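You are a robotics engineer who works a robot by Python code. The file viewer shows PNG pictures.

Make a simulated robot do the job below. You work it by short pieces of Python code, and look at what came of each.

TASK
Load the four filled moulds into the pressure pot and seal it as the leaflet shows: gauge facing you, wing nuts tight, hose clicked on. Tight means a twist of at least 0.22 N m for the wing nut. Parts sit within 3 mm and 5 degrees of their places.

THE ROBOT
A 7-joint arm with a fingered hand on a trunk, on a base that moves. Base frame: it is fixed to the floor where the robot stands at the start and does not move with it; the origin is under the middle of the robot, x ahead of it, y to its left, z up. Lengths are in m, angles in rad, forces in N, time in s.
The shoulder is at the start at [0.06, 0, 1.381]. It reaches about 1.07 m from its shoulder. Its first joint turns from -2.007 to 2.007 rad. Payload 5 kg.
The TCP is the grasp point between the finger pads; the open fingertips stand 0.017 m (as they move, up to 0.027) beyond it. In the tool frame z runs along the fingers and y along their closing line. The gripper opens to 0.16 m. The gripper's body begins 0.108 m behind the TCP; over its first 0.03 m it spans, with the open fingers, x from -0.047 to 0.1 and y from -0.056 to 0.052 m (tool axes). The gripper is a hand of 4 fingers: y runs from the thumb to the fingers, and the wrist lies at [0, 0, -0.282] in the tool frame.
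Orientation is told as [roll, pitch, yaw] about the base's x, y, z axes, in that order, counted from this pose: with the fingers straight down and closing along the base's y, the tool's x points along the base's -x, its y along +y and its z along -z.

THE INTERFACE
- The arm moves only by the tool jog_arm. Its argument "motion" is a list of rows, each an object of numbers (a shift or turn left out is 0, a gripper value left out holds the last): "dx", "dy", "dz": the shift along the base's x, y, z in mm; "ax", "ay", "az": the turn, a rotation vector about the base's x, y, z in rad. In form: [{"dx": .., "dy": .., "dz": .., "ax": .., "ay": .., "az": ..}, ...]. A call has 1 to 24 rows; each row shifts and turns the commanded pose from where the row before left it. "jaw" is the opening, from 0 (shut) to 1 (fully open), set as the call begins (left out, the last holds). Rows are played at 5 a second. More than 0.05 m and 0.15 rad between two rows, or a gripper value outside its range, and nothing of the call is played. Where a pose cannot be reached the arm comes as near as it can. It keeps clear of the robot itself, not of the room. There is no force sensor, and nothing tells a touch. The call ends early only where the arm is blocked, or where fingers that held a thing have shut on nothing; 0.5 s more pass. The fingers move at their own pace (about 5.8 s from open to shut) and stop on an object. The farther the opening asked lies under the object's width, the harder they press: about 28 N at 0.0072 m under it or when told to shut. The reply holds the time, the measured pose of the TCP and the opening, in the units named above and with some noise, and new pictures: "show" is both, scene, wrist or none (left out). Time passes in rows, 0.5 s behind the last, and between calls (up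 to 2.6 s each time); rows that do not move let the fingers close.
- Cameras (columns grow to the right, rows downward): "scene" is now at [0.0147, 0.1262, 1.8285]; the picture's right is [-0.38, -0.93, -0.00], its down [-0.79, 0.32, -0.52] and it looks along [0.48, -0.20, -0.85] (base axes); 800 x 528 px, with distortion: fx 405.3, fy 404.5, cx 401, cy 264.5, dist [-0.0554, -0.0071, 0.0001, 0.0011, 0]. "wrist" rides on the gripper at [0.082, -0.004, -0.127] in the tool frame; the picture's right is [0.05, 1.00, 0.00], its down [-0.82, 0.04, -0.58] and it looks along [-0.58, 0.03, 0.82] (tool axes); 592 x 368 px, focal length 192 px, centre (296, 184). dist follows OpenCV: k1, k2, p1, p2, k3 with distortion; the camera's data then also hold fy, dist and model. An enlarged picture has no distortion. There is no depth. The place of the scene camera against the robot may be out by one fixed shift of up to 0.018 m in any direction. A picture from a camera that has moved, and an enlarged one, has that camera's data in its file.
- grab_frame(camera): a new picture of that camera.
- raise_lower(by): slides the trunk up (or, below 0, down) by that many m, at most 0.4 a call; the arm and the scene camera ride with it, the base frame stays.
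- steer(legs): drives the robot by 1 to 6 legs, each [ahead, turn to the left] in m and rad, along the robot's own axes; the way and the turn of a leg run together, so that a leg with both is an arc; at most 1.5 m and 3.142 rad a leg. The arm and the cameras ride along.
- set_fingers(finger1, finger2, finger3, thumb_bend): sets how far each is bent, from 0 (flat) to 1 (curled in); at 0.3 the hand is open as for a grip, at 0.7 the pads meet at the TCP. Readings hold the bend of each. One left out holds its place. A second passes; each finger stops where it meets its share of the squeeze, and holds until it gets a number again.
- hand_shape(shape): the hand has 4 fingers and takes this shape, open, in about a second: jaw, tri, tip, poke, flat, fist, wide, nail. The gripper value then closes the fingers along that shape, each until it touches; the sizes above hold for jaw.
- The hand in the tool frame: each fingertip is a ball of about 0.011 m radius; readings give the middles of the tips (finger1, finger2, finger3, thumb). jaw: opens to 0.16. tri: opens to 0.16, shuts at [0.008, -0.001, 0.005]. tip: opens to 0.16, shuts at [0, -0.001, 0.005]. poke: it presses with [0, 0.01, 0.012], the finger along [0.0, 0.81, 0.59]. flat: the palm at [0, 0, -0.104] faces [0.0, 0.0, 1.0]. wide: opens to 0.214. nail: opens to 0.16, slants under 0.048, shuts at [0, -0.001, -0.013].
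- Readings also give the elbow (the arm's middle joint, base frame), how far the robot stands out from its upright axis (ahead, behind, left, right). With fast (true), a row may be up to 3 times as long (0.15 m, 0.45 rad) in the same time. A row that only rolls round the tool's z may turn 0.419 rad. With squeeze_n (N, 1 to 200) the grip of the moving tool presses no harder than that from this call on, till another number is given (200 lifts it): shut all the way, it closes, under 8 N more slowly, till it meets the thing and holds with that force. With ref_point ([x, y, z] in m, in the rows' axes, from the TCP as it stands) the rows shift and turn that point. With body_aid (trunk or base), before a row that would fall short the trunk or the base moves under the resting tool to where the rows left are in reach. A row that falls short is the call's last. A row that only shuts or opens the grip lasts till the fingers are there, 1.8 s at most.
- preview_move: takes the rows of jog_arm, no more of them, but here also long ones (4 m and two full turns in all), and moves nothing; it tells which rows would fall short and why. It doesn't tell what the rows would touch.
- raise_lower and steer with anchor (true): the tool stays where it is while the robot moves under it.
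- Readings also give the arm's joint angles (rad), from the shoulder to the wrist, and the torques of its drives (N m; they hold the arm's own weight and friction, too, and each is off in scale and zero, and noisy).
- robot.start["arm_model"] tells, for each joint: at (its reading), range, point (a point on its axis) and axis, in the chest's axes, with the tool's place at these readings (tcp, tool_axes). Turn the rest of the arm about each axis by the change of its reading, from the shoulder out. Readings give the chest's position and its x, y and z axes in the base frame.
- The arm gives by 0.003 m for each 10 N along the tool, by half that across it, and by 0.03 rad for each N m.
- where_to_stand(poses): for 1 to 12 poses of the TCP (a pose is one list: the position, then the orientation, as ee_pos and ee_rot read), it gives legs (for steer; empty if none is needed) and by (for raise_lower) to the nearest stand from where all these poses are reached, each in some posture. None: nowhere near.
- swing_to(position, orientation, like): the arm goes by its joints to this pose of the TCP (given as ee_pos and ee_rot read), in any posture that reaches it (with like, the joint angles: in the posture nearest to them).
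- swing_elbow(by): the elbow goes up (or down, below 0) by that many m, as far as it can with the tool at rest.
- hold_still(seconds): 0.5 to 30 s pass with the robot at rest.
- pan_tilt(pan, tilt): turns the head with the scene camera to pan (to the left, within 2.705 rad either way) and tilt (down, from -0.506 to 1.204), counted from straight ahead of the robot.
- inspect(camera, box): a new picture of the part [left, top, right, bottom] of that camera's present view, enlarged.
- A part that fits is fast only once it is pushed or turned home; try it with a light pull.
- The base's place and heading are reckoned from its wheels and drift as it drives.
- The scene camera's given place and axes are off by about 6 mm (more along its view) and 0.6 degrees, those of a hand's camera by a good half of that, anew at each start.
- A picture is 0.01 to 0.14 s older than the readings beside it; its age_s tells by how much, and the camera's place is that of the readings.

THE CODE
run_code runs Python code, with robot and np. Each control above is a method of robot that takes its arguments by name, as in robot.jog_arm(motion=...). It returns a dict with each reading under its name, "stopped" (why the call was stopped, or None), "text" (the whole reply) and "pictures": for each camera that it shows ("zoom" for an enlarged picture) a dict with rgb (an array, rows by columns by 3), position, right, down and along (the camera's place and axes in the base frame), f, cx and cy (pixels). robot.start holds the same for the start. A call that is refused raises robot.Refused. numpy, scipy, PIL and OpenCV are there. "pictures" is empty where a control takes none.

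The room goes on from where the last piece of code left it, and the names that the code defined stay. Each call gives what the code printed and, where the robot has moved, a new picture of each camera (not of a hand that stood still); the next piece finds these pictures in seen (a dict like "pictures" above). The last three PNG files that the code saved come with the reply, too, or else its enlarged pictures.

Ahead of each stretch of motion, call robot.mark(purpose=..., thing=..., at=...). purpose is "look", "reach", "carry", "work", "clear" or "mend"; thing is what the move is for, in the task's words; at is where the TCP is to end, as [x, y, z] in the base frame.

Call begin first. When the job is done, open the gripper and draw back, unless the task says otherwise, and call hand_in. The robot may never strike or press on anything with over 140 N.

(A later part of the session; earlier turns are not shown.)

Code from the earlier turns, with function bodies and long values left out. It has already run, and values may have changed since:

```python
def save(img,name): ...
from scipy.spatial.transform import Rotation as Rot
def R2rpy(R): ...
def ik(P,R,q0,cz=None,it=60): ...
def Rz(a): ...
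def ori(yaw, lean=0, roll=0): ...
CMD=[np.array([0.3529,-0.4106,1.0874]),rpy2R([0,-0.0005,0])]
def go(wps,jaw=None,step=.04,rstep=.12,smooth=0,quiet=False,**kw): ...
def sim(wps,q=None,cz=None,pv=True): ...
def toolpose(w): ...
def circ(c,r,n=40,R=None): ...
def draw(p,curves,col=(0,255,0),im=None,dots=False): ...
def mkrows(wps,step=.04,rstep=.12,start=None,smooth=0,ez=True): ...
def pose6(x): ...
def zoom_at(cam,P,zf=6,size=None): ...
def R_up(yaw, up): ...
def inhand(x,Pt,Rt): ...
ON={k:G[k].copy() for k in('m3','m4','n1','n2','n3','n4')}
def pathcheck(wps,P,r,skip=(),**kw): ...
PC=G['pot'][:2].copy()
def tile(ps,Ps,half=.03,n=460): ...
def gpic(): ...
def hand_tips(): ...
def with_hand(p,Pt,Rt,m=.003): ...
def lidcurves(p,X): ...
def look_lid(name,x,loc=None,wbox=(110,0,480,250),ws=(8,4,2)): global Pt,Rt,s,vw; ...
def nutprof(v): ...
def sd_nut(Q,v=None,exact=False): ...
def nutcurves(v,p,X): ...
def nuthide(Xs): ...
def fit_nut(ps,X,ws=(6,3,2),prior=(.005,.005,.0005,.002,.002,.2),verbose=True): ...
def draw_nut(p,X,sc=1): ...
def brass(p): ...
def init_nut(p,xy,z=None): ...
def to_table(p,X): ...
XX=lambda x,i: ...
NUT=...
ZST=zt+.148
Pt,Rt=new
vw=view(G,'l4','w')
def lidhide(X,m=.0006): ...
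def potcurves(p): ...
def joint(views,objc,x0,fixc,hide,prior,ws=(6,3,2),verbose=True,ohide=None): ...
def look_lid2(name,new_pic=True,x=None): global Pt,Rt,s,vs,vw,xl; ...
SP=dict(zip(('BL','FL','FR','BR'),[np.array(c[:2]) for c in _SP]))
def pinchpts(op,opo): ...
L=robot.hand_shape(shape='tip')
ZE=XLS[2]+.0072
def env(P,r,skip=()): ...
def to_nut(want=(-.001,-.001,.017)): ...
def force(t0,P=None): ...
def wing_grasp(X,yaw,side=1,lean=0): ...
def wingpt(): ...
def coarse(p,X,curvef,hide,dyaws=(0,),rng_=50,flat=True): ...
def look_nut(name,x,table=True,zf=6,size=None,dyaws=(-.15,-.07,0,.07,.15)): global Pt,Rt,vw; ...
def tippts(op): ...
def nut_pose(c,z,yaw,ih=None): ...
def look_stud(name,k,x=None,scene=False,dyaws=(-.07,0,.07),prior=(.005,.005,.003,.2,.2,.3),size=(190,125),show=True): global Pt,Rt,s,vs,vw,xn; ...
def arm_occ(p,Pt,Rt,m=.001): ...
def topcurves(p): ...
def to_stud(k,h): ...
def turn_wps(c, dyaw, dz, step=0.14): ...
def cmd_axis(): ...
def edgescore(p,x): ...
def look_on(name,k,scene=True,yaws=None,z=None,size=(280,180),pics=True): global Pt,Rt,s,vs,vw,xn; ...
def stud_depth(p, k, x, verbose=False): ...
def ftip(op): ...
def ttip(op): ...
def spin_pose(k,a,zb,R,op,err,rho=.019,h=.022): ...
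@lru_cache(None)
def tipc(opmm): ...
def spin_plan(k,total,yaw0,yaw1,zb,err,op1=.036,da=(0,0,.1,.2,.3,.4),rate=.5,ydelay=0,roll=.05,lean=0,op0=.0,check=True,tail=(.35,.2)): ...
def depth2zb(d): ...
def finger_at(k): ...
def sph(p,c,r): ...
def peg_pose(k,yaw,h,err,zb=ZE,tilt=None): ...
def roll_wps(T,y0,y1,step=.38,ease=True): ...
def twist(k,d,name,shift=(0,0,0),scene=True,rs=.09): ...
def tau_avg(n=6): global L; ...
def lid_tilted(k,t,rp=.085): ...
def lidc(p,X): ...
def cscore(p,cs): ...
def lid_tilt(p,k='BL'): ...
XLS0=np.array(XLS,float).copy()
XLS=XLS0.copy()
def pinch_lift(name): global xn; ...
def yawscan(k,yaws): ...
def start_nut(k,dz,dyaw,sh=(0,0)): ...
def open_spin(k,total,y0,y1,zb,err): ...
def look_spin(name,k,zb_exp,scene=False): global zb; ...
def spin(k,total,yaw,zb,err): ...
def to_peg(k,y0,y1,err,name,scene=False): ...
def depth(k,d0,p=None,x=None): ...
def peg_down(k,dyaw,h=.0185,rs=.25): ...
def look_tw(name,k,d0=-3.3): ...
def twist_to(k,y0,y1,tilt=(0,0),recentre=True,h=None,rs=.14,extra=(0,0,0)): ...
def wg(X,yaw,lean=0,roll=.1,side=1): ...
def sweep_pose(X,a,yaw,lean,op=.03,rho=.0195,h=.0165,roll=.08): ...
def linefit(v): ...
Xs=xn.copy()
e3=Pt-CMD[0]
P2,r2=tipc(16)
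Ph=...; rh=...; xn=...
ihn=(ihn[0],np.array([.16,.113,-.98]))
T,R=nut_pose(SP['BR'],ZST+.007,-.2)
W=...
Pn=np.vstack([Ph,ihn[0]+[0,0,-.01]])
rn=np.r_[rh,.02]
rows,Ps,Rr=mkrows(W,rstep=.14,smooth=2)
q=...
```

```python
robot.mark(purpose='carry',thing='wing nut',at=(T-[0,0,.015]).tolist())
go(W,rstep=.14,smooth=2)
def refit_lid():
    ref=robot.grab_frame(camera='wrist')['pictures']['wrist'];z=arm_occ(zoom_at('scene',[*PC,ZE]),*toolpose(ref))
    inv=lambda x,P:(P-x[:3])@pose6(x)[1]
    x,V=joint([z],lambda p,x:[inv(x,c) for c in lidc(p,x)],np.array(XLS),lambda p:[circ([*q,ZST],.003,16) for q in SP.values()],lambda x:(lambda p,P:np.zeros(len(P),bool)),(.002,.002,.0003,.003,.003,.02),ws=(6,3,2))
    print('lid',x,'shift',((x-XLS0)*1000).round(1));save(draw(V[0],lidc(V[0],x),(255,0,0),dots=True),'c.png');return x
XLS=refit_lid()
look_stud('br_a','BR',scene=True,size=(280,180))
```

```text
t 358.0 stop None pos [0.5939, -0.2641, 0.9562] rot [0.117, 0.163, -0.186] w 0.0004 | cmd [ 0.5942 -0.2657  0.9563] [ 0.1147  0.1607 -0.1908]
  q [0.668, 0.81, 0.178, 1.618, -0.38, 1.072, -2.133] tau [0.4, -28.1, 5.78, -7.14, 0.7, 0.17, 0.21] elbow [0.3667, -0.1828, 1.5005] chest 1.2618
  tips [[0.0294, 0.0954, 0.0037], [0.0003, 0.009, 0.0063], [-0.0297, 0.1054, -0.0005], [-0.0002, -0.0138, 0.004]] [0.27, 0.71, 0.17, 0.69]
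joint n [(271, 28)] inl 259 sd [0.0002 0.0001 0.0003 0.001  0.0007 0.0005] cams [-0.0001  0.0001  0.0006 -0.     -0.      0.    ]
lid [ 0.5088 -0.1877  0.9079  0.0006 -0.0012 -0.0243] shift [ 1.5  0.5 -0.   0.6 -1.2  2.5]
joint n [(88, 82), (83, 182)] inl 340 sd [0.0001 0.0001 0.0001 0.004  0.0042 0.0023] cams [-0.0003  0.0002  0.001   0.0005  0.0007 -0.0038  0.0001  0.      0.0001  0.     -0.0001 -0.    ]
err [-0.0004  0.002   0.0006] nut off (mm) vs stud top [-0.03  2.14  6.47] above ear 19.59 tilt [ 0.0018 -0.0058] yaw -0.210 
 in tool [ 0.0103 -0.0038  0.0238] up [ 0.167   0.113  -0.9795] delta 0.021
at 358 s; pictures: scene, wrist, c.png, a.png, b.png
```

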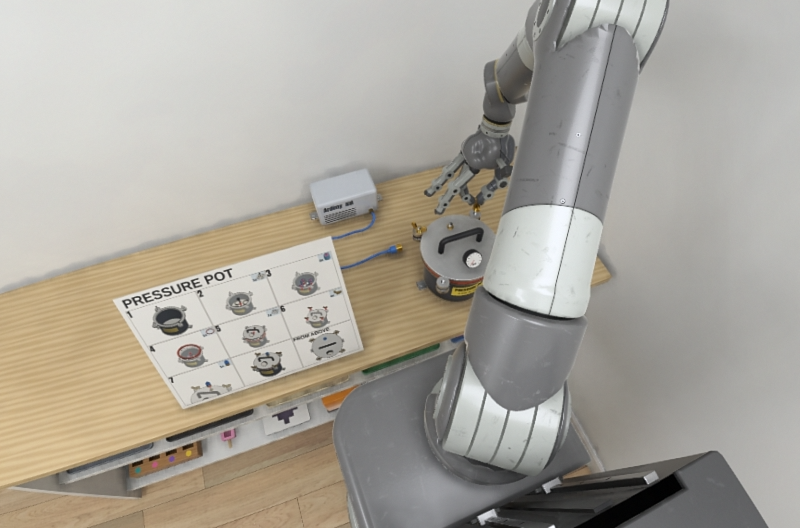

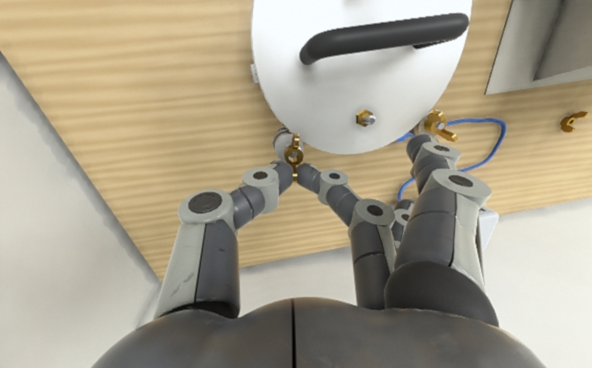

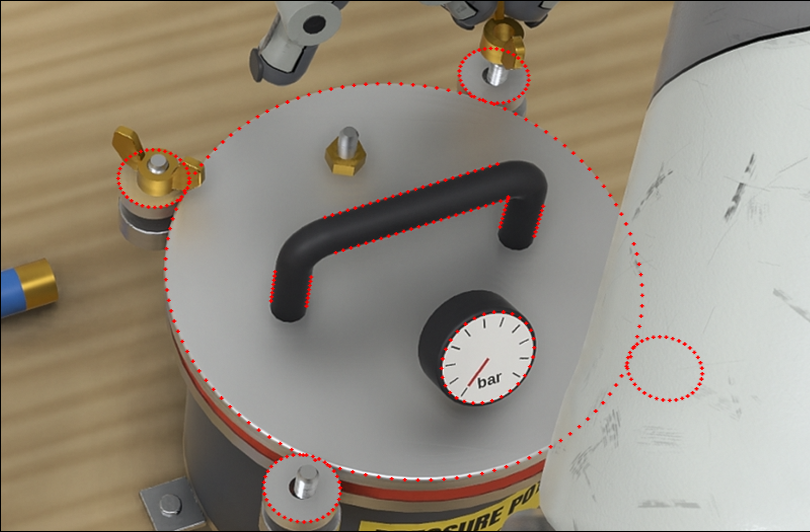

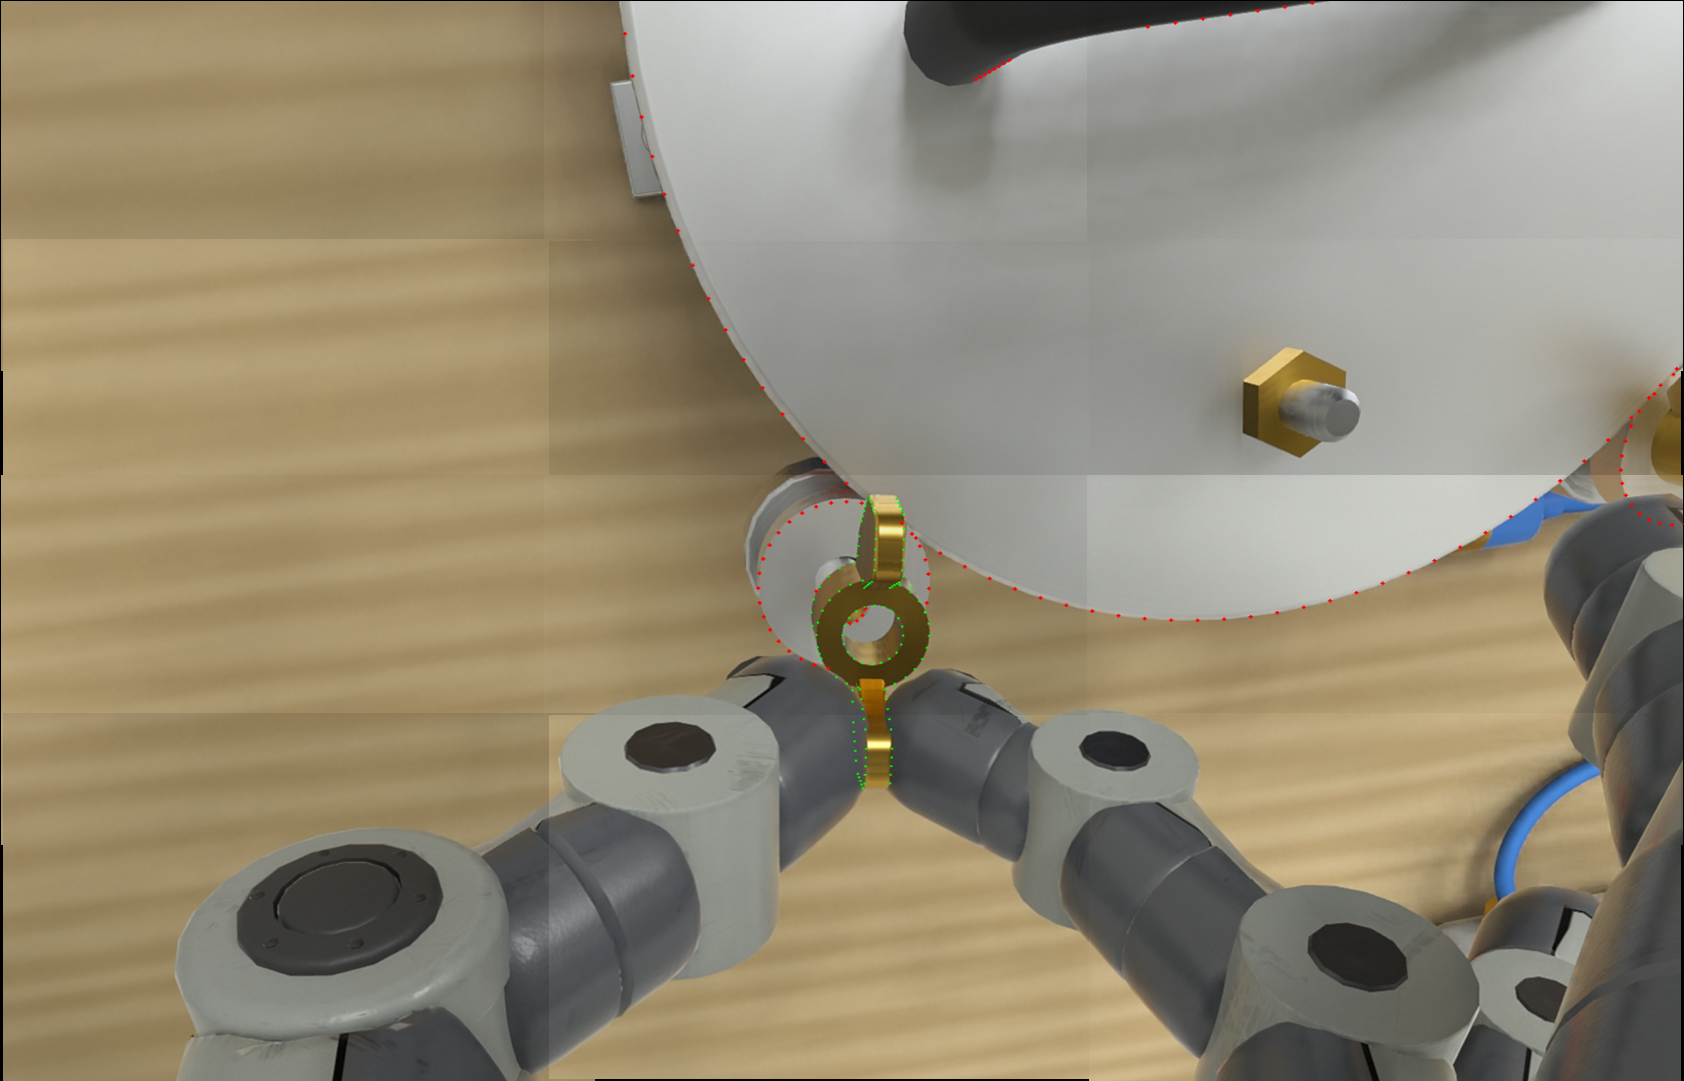

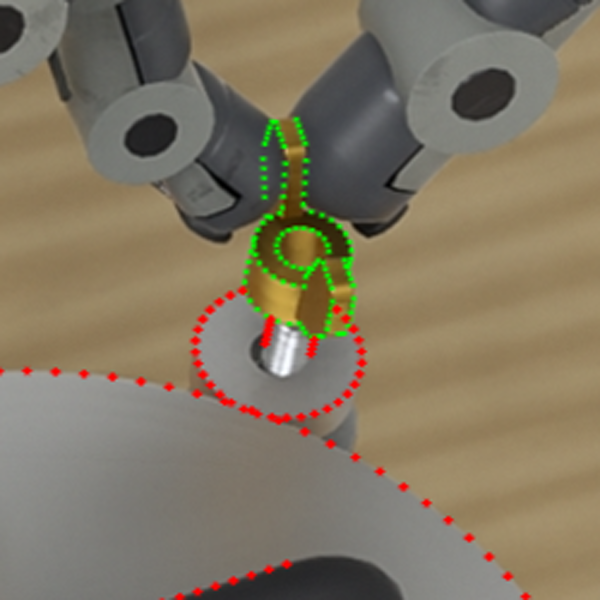

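```python
NIP2={'br_a':vw}
T=to_stud('BR',.0018)+[0,.0003,0];go([(T,None,.002)])
look_stud('br_b','BR',scene=True,size=(280,180),show=False)
save(tile([draw_nut(vw,xn)],[[*SP['BR'],ZST]],.03,500),'a.png')
```

```text
t 359.0 stop None pos [0.5948, -0.2681, 0.9512] rot [0.117, 0.163, -0.186] w 0.0004 | cmd [ 0.5942 -0.2676  0.9516] [ 0.1147  0.1607 -0.1908]
  q [0.672, 0.822, 0.178, 1.609, -0.382, 1.068, -2.136] tau [-0.49, -28.48, 5.39, -7.5, 0.68, 0.29, 0.24] elbow [0.3651, -0.1889, 1.493] chest 1.2618
  tips [[0.0294, 0.0954, 0.0037], [0.0003, 0.009, 0.0063], [-0.0297, 0.1054, -0.0005], [-0.0002, -0.0138, 0.004]] [0.27, 0.71, 0.17, 0.69]
err [0.0001 0.0004 0.0005] nut off (mm) vs stud top [ 0.65 -1.41  1.61] above ear 14.74 tilt [-0.0063 -0.0136] yaw -0.212 
 in tool [ 0.0103 -0.0039  0.0239] up [ 0.1739  0.1176 -0.9777] delta 0.023
at 359 s; pictures: scene, wrist, b.png, a.png
```

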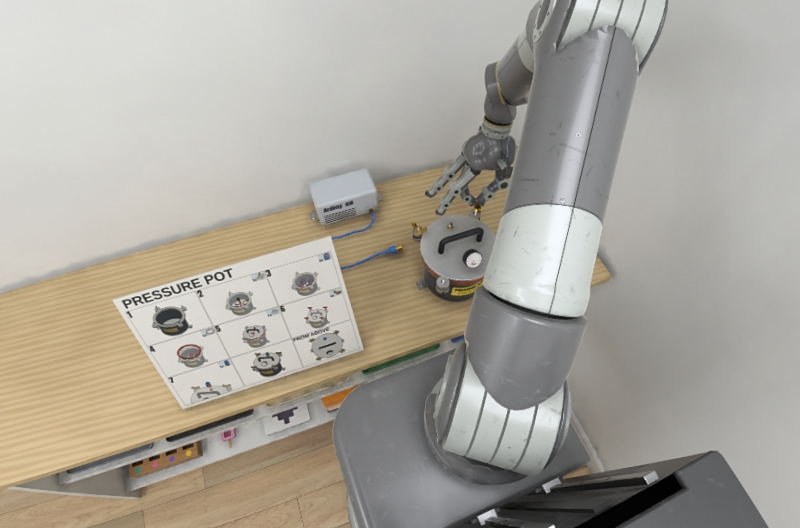

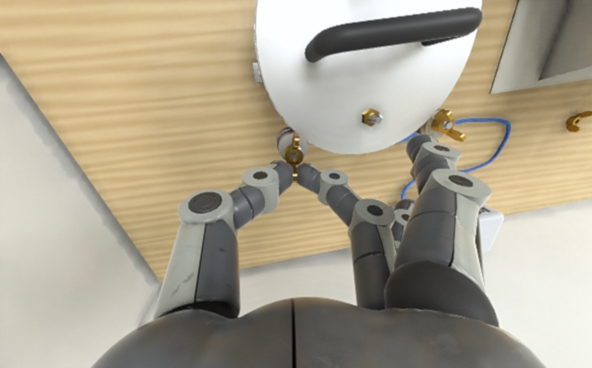

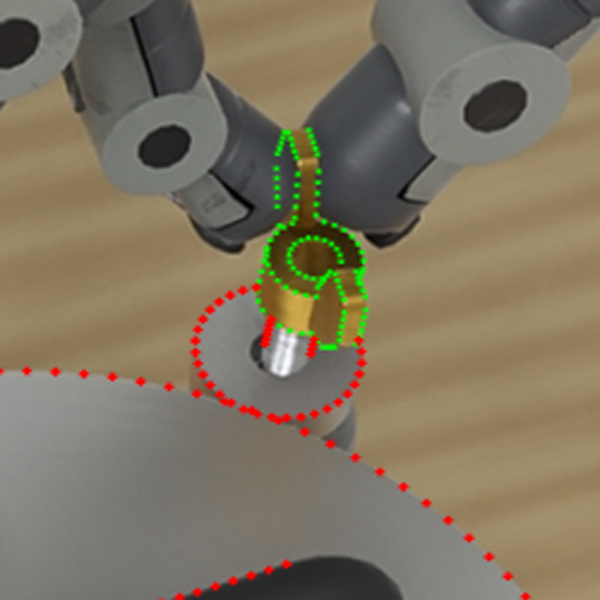

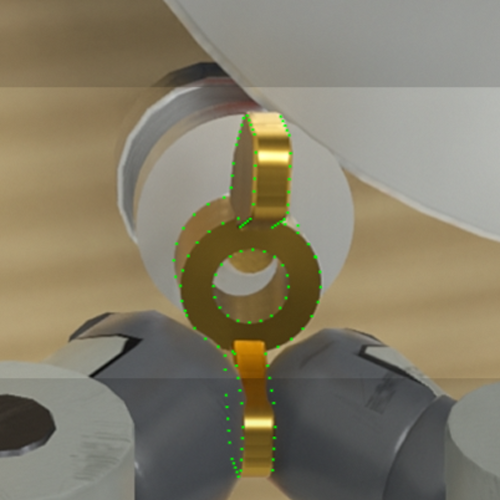

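```python
tau0=np.array(L['joint torques']);T=CMD[0]+[-.0004,.0008,-.005]
go([(T+[0,0,.0045],None,.002),(T,None,.0012)]);print(force(tau0))
look_stud('br_c','BR',scene=True,size=(280,180),show=False)
save(tile([draw_nut(vw,xn)],[[*SP['BR'],ZST]],.03,500),'a.png')
```

```text
t 360.1 stop None pos [0.5948, -0.2671, 0.9488] rot [0.117, 0.163, -0.186] w 0.0001 | cmd [ 0.5938 -0.2668  0.9466] [ 0.1147  0.1607 -0.1908]
  q [0.67, 0.829, 0.176, 1.606, -0.38, 1.063, -2.133] tau [-0.37, -27.92, 5.73, -7.24, 0.6, -0.04, 0.31] elbow [0.3669, -0.1871, 1.4909] chest 1.2618
  tips [[0.0294, 0.0954, 0.0037], [0.0003, 0.009, 0.0063], [-0.0297, 0.1054, -0.0005], [-0.0002, -0.0138, 0.004]] [0.27, 0.71, 0.17, 0.69]
[-0.8  0.4  2. ]
err [ 0.0007 -0.0001  0.0025] nut off (mm) vs stud top [ 0.21 -0.49 -0.7 ] above ear 12.43 tilt [0.0202 0.0314] yaw -0.224 
 in tool [ 0.0111 -0.0034  0.0234] up [ 0.1239  0.1004 -0.9872] delta 0.035
at 360 s; pictures: scene, wrist, b.png, a.png
```

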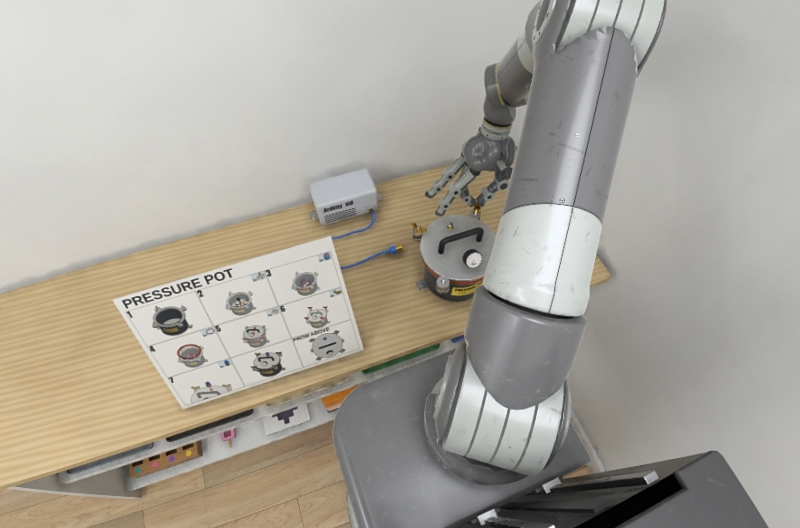

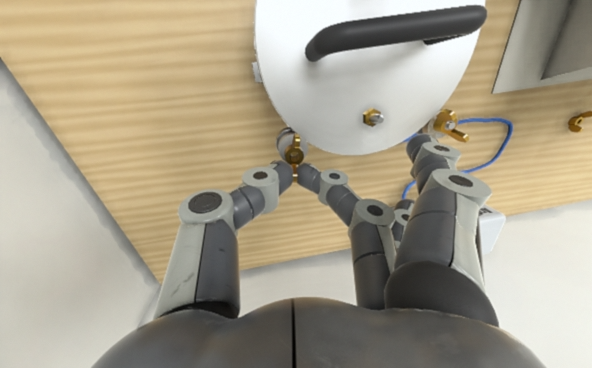

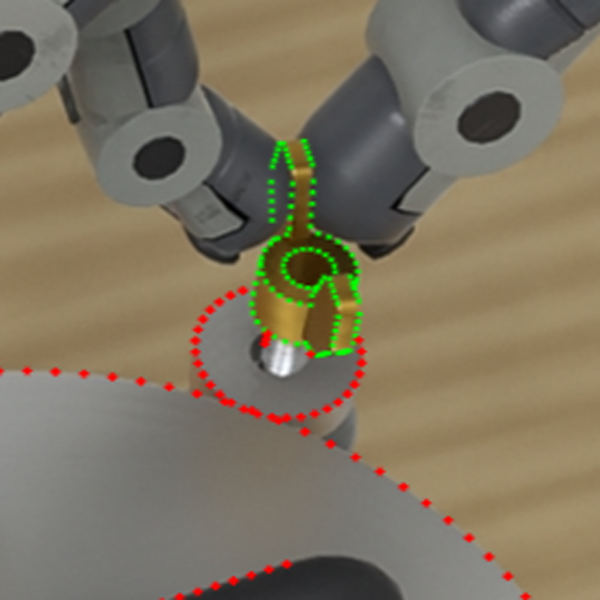

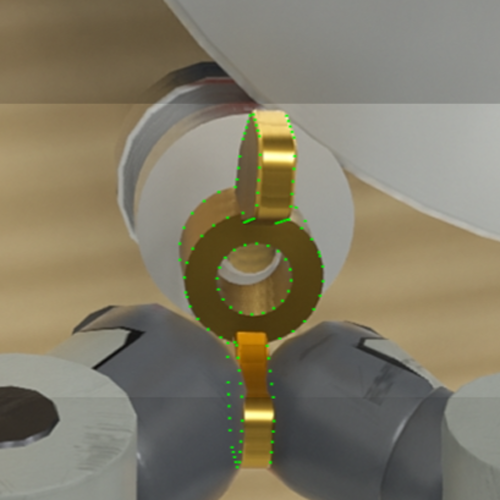

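```python
Rc=Rot.from_rotvec([-.016,-.026,0]).as_matrix();c=cmd_axis();T=c+Rc@(CMD[0]-c)+[-.0003,.0006,.0005]
go([(T,Rc@CMD[1])],rstep=.011);print(force(tau0))
look_stud('br_d','BR',scene=True,size=(280,180),show=False)
save(tile([draw_nut(vw,xn)],[[*SP['BR'],ZST]],.03,500),'a.png')
```

```text
t 361.3 stop None pos [0.5936, -0.2669, 0.9478] rot [0.105, 0.134, -0.19] w 0.0001 | cmd [ 0.5929 -0.2658  0.9475] [ 0.1039  0.1321 -0.1923]
  q [0.674, 0.81, 0.178, 1.644, -0.368, 1.005, -2.112] tau [0.41, -27.19, 5.44, -7.21, 0.53, 0.29, 0.18] elbow [0.3638, -0.1867, 1.4978] chest 1.2618
  tips [[0.0294, 0.0954, 0.0037], [0.0003, 0.009, 0.0063], [-0.0297, 0.1054, -0.0005], [-0.0002, -0.0138, 0.004]] [0.27, 0.71, 0.17, 0.69]
[0.6 0.4 1.6]
err [ 0.0007 -0.0001  0.0003] nut off (mm) vs stud top [ 0.39 -0.27 -2.69] above ear 10.43 tilt [-0.015  -0.0268] yaw -0.210 
 in tool [ 0.0106 -0.0037  0.0236] up [ 0.1558  0.1151 -0.9811] delta 0.021
at 361 s; pictures: scene, wrist, b.png, a.png
```

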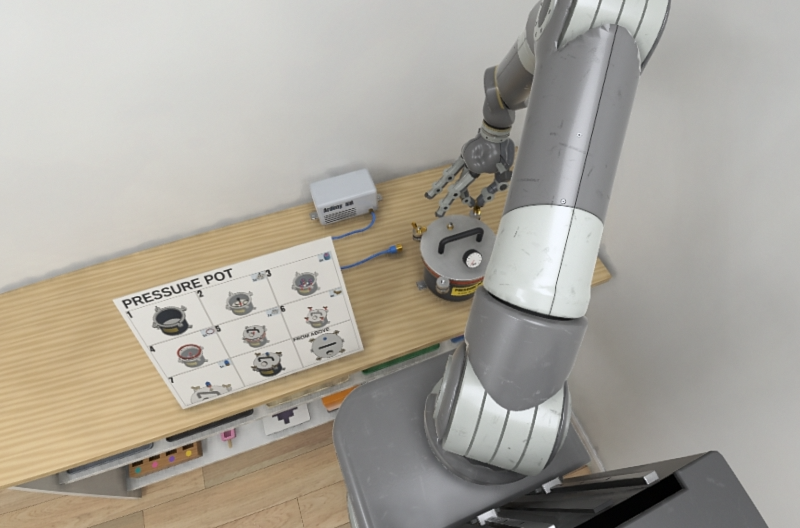

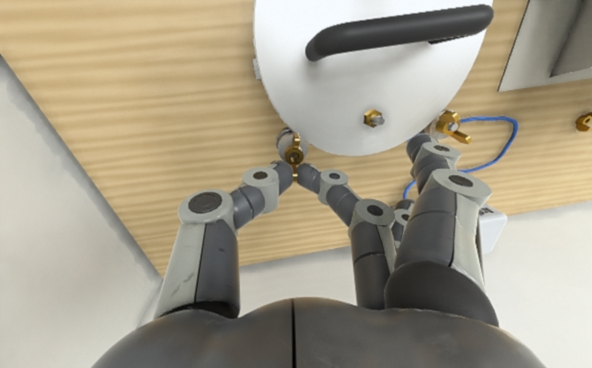

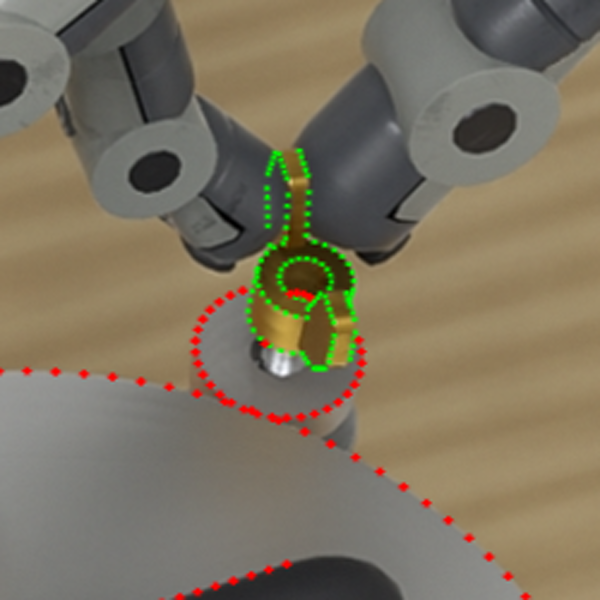

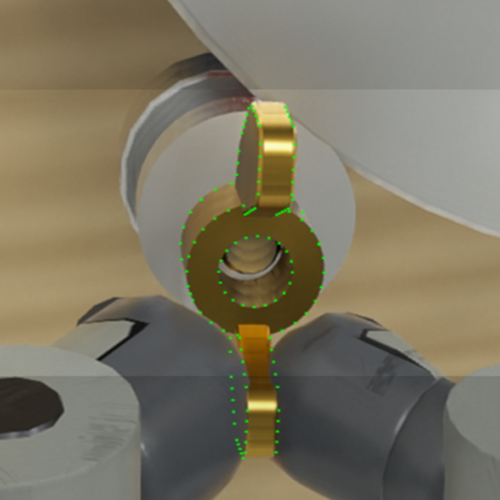

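```python
def start_nut(k,dz,dyaw,sh=(0,0),tilt=(0,0)):
    Rc=Rot.from_rotvec([*tilt,0]).as_matrix();c=cmd_axis();d=np.r_[sh,-dz];T=c+Rc@(CMD[0]-c)+d;R=Rc@CMD[1];c=c+d;W=[(T,R,.0013)];n=int(np.ceil(abs(dyaw)/.14))
    for f in np.arange(1,n+1)/n: W.append((c+Rz(dyaw*f)@(T-c)+[0,0,dyaw*f*.0003],Rz(dyaw*f)@R))
    robot.mark(purpose='work',thing='wing nut',at=W[-1][0].tolist());go(W,step=1,rstep=.145)
start_nut('BR',.0064,-.9,(-.0002,.0002),(.014,.024))
look_on('br_e','BR',z=ZE+.005);d=depth('BR',1.85)
```

```text
t 364.3 stop None pos [0.5867, -0.2766, 0.9409] rot [0.115, 0.158, -1.095] w 0.0008 | cmd [ 0.5866 -0.2763  0.9405] [ 0.1131  0.1583 -1.091 ]
  q [0.672, 0.773, 0.059, 1.733, -0.028, 0.857, -1.47] tau [0.07, -26.63, 3.9, -4.88, 0.56, 0.48, 0.23] elbow [0.3538, -0.1839, 1.5099] chest 1.2618
  tips [[0.0294, 0.0954, 0.0037], [0.0003, 0.009, 0.0063], [-0.0297, 0.1054, -0.0005], [-0.0004, -0.0129, 0.003]] [0.27, 0.7, 0.17, 0.69]
err [0.0011 0.0007 0.0013] nut off [-0.06  0.11] above ear 5.50 tilt [-0.0063 -0.0064] yaw -0.995 | in tool [ 0.0104 -0.0046  0.0227] hand-nut -0.101 cmd-hand 0.005
[0.03 0.   1.84 3.03 4.27 7.95] [np.int64(40), np.int64(48), np.int64(33)] 0.06
at 364 s; pictures: scene, wrist, a.png
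```

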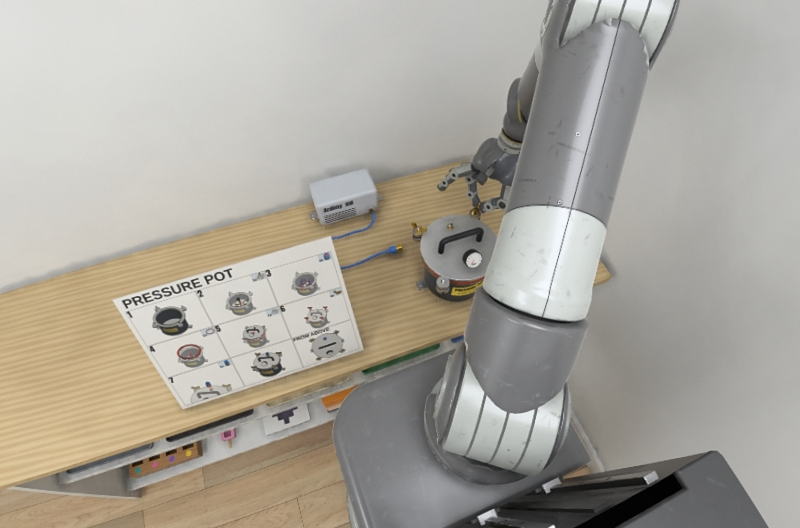

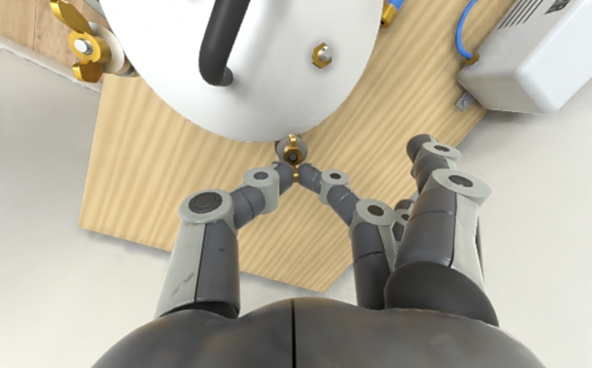

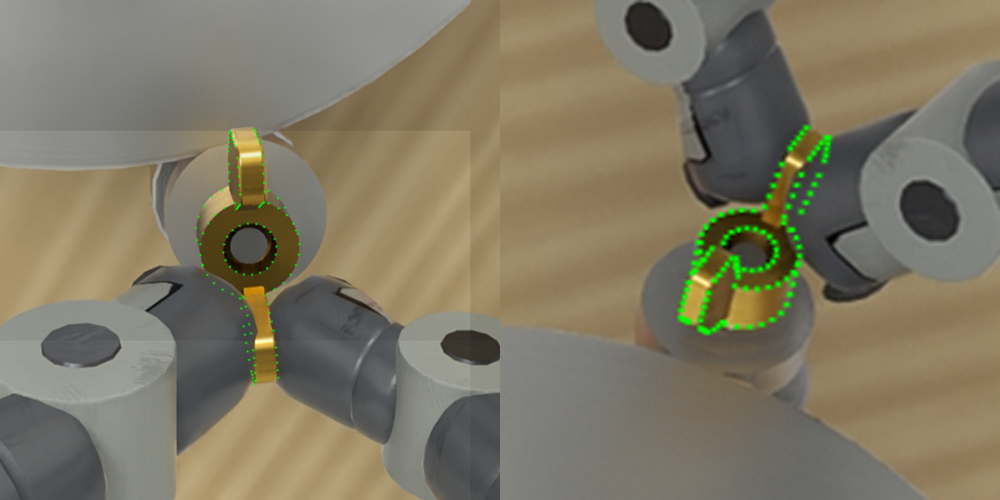

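```python
zb=depth2zb(.00184);err=np.array([.001,.0005,.0005])
def open_for_spin(k,total,y0,y1,zb,err,name):
    W=spin_plan(k,total,y0,y1,zb,err,da=(0,)*6+(.2,.35),op0=.002)
    robot.mark(purpose='work',thing='wing nut',at=W[-1][0].tolist())
    go([(CMD[0]+[0,0,.0005],None)]*3+W[:6],jaw=.036/.16,step=1,rstep=.149,squeeze_n=200)
    look_on(name,k,scene=False,z=zb);finger_at(k);return W[6:]
W=open_for_spin('BR',8*np.pi-.88,-1.091,-1.02,zb,err,'br_f');depth('BR',1.84)
```

```text
57 [(8, 'earBR', 0), (11, 'pot', 26), (25, 'handle', 14), (29, 'nipple', 12), (46, 'studBL', 14)] thumb-nut [3, 8, 14, 20, 25, 30, 34, 34, 38, 43, 49, 54, 57, 51, 42, 25, 13, 15, 26, 34, 35, 39, 45, 50, 55, 55, 49, 37, 21, 12, 19, 28]
t 367.5 stop None pos [0.5724, -0.2842, 0.9458] rot [0.047, 0.003, -1.018] w 0.0348 | cmd [ 0.5723 -0.2849  0.9463] [ 0.05  0.   -1.02]
  q [0.579, 0.693, -0.007, 1.861, -0.079, 0.665, -1.386] tau [0.13, -25.35, 3.11, -6.65, 0.56, -0.08, 0.19] elbow [0.3522, -0.1507, 1.5326] chest 1.2618
  tips [[0.03, 0.1247, -0.0149], [-0.0005, 0.0276, 0.006], [-0.0301, 0.1251, -0.0146], [0.0, -0.03, 0.0034]] [0.01, 0.61, 0.01, 0.61]
err [0.0009 0.002  0.0001] nut off [-0.24  0.42] above ear 5.89 tilt [ 0.0082 -0.0092] yaw -1.003 | in tool [0.0129 0.0139 0.0261] hand-nut -0.015 cmd-hand -0.002
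finger a -0.25 rho 0.0180 h 0.0217
[0.05 0.02 1.84 3.03 4.27 7.96] [np.int64(40), np.int64(41), np.int64(45)] 0.04
at 367 s; pictures: scene, wrist, a.png
```

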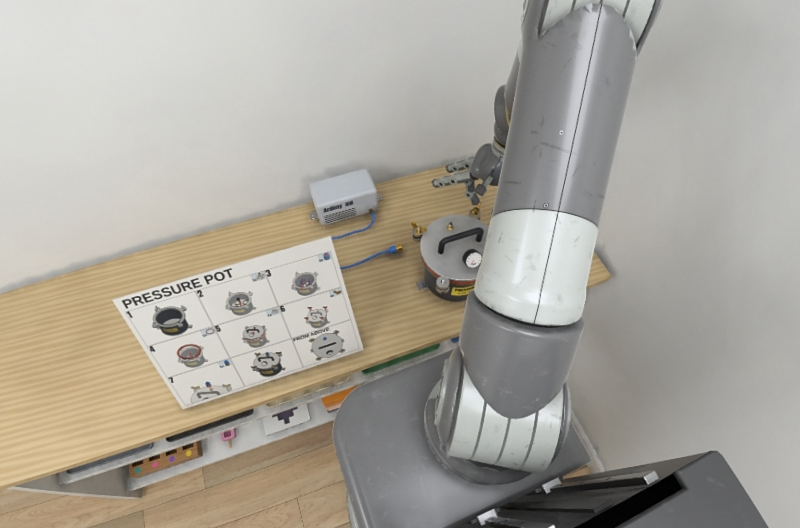

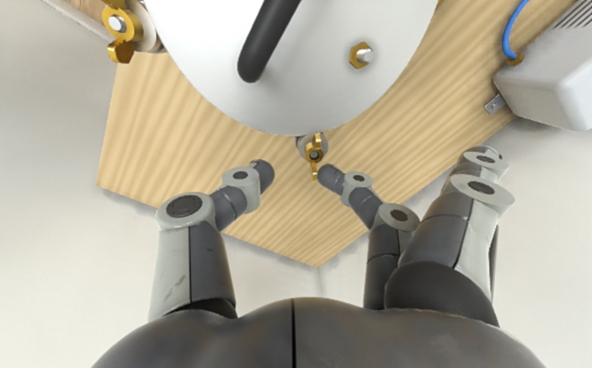

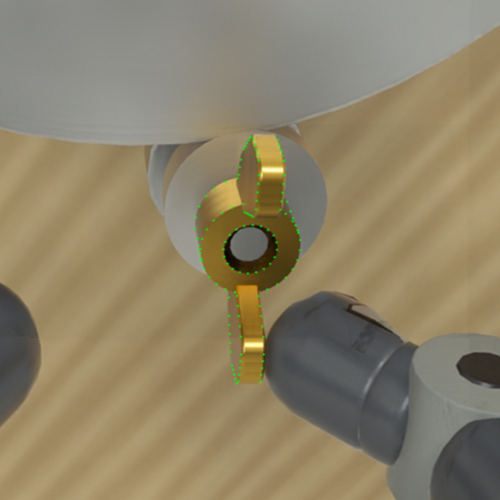

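```python
W=spin_plan('BR',8*np.pi-.88,-1.02,-1.02,zb,err,op0=.036,da=(.2,.38),rate=.526,tail=(.38,.2),check=False);print(len(W))
go(W,step=1,rstep=.149);look_on('br_g','BR',scene=True,z=ZE);depth('BR',-2.9);zb=ZE;finger_at('BR')
```

```text
48
t 378.0 stop None pos [0.57, -0.2674, 0.9421] rot [0.047, 0.006, -1.017] w 0.0379 | cmd [ 0.5692 -0.269   0.9415] [ 0.05  0.   -1.02]
  q [0.559, 0.686, -0.005, 1.895, -0.07, 0.634, -1.358] tau [1.16, -25.61, 1.47, -5.98, 0.45, -0.57, 0.3] elbow [0.3569, -0.1485, 1.5355] chest 1.2616
  tips [[0.03, 0.1247, -0.0149], [-0.0003, 0.0339, 0.008], [-0.0301, 0.1251, -0.0146], [0.0, -0.03, 0.0034]] [0.01, 0.58, 0.01, 0.61]
err [ 0.0022  0.0024 -0.0002] nut off [-0.19  0.26] above ear 0.63 tilt [0.004  0.0063] yaw 0.217 | in tool [-0.0022  0.0069  0.0259] hand-nut -1.234 cmd-hand -0.003
[ 0.01 -0.04 -2.94  2.99  4.28  7.94] [np.int64(40), np.int64(38), np.int64(45)] 0.04
finger a 0.64 rho 0.0261 h 0.0199
at 378 s; pictures: scene, wrist, a.png
```

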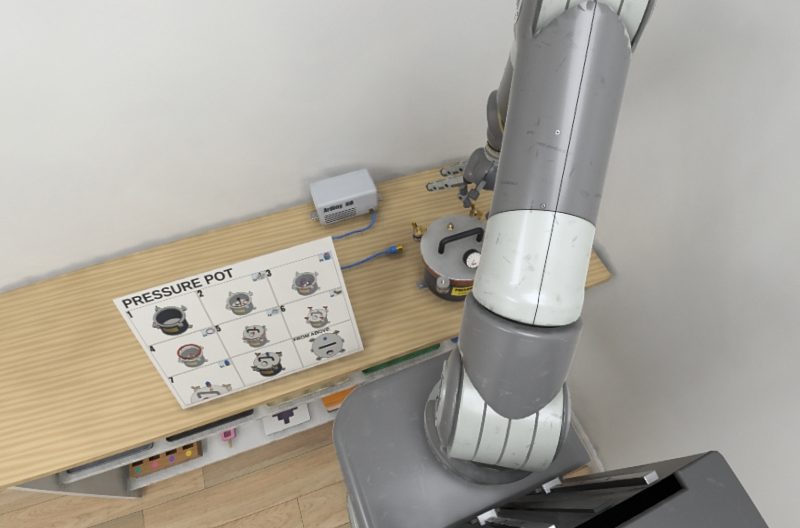

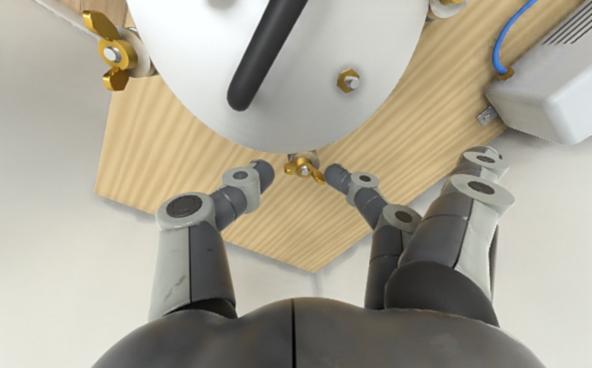

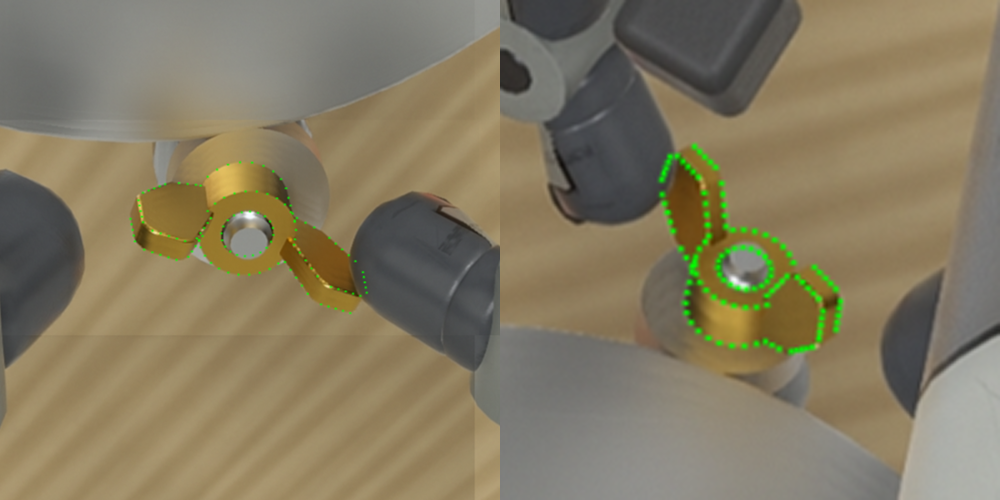

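```python
OP3=.0135;H3=.015
T=CMD[0]+np.r_[xn[:2],ZE+H3+.006]-Pt;T[:2]+=[.0005,.0008]
robot.mark(purpose='reach',thing='wing nut',at=T.tolist())
go([(CMD[0]*.5+T*.5,ori(-.6,0,.02))],step=1,rstep=.145,quiet=True)
go([(T,ori(-.42),.002),(T,ori(-.42)),(T,ori(-.42))],jaw=OP3/.16,step=1,rstep=.1)
look_on('br_h','BR',scene=True,z=ZE)
```

```text
t 380.6 stop None pos [0.5772, -0.2648, 0.9378] rot [-0.001, 0.006, -0.414] w 0.0147 | cmd [ 0.5778 -0.2656  0.9363] [ 0.    0.   -0.42]
  q [0.593, 0.712, 0.082, 1.857, -0.271, 0.675, -1.778] tau [1.64, -24.64, 2.32, -5.77, -0.01, -0.21, 0.14] elbow [0.3564, -0.1559, 1.5276] chest 1.2617
  tips [[0.0296, 0.1128, -0.0052], [0.0003, 0.0138, 0.0051], [-0.0289, 0.1132, -0.0044], [-0.0008, -0.0167, 0.0027]] [0.1, 0.69, 0.1, 0.66]
err [-0.      0.0017  0.0011] nut off [-0.11  0.05] above ear 0.35 tilt [-0.0031  0.0083] yaw 0.208 | in tool [-0.002   0.0004  0.0219] hand-nut -0.624 cmd-hand -0.004
at 381 s; pictures: scene, wrist, a.png
```

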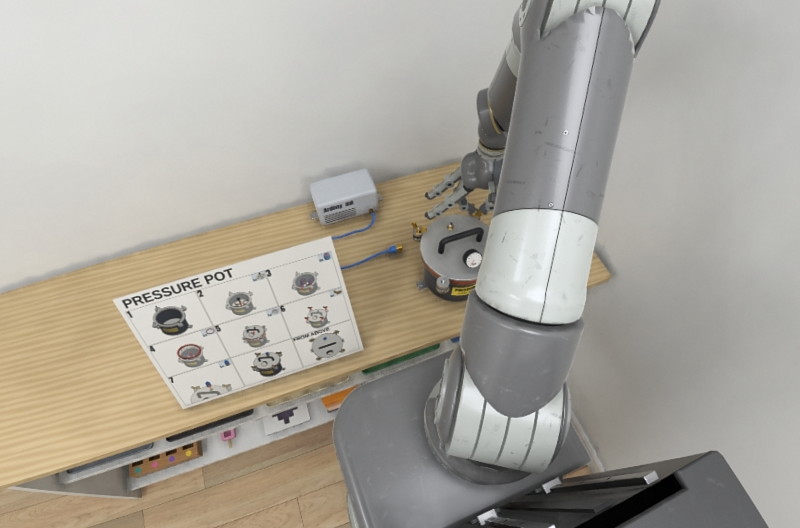

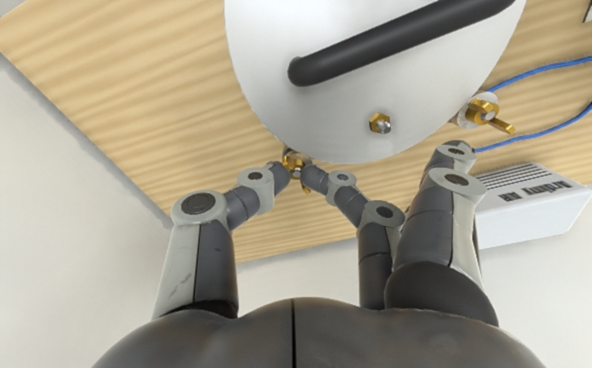

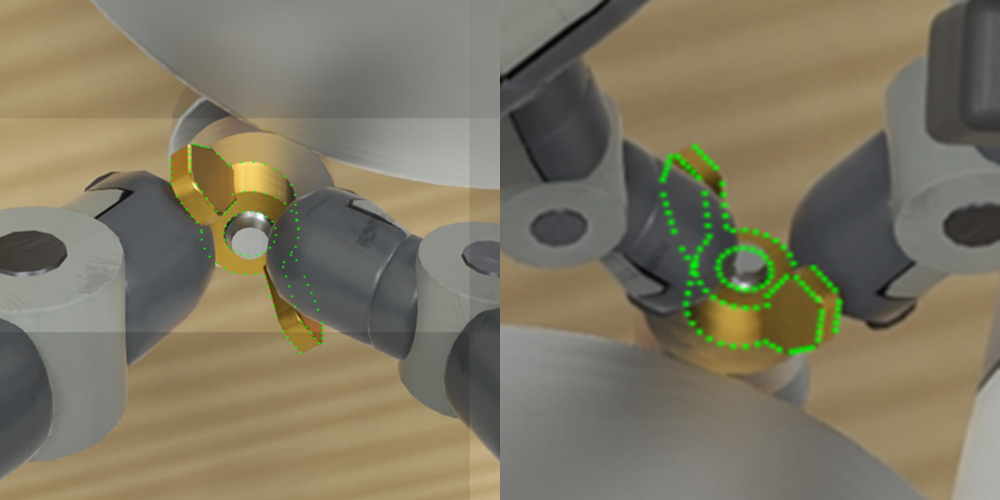

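```python
def look_tw(name,k,d0=None,scene=False):
    look_on(name,k,scene=scene,z=ZE,yaws=R2rpy(CMD[1])[2]+np.arange(.3,1.6,.03))
    if d0: depth(k,d0)
    print('TWIST',round(L['joint torques'][6]-.245,2))
twist_to('BR',-.42,-1.9,extra=(0,0,-.0005));look_tw('br_i','BR',-3.25,True)
```

```text
t 383.6 stop None pos [0.5787, -0.2659, 0.9357] rot [0.0, -0.001, -1.897] w 0.0143 | cmd [ 0.5786 -0.2656  0.9358] [ 0.   0.  -1.9]
  q [0.312, 0.733, -0.265, 1.855, 0.138, 0.691, -0.628] tau [0.94, -25.04, -1.46, -4.81, 0.41, -0.21, 0.24] elbow [0.3914, -0.1, 1.5202] chest 1.2617
  tips [[0.0302, 0.1073, -0.0023], [-0.0002, 0.0157, 0.0051], [-0.0305, 0.1067, -0.0022], [-0.0002, -0.018, 0.003]] [0.17, 0.68, 0.17, 0.67]
err [0.0021 0.0007 0.    ] nut off [0.03 0.11] above ear 0.30 tilt [-0.0021  0.0038] yaw -1.136 | in tool [ 0.0004 -0.0012  0.0204] hand-nut -0.761 cmd-hand -0.004
[-0.02  0.04 -3.18  3.01  4.29  7.97] [np.int64(40), np.int64(38), np.int64(22)] 0.04
TWIST -0.01
at 384 s; pictures: scene, wrist, a.png
```

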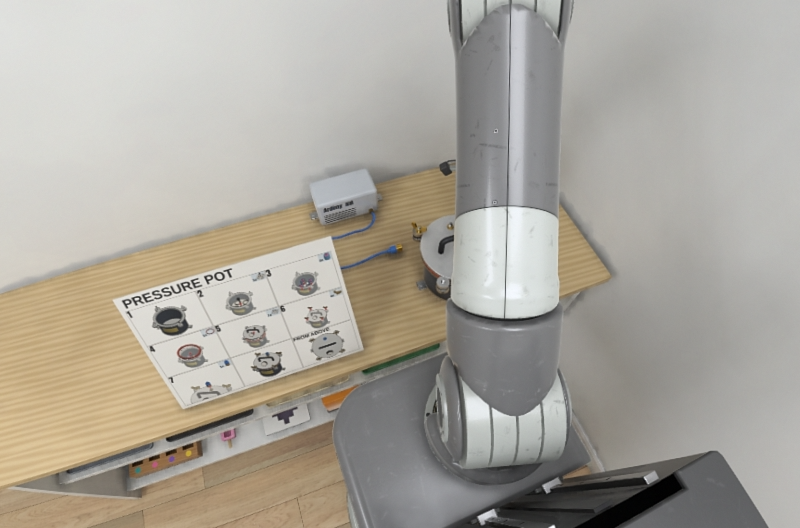

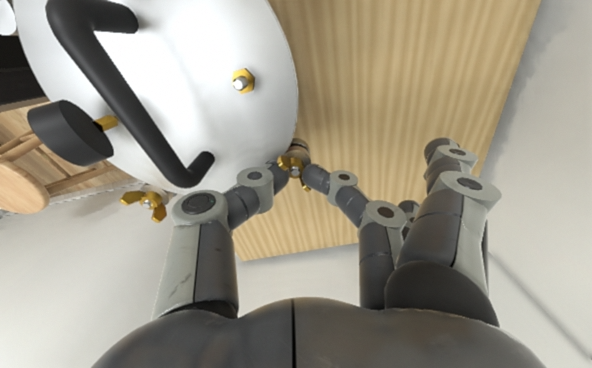

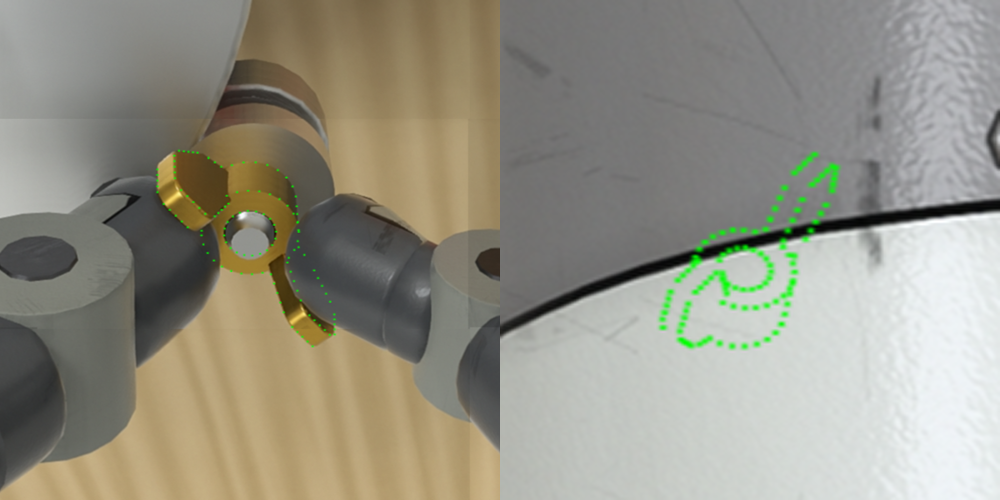

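```python
twist_to('BR',-1.9,-2.9);look_tw('br_j','BR',-3.4)
```

```text
t 385.8 stop None pos [0.5776, -0.266, 0.9355] rot [-0.002, -0.001, -2.89] w 0.0153 | cmd [ 0.5781 -0.2652  0.9358] [ 0.   0.  -2.9]
  q [0.112, 0.792, -0.522, 1.859, 0.421, 0.768, 0.11] tau [1.17, -23.32, -6.93, -3.19, -0.01, 0.2, 0.57] elbow [0.4167, -0.0526, 1.507] chest 1.2614
  tips [[0.0299, 0.095, 0.0039], [-0.0002, 0.0156, 0.0065], [-0.0301, 0.0946, 0.0052], [-0.0006, -0.0192, 0.0031]] [0.27, 0.67, 0.27, 0.66]
err [-0.0022 -0.0007 -0.0017] nut off [-0.76 -0.08] above ear -2.01 tilt [0.0067 0.0358] yaw -2.224 | in tool [ 0.0033 -0.0009  0.021 ] hand-nut -0.671 cmd-hand -0.004
[-1.12 -0.17 -4.92  3.34  4.48  8.12] [np.int64(17), np.int64(11), np.int64(6)] 0.15
TWIST 0.32
at 386 s; pictures: scene, wrist, a.png
```

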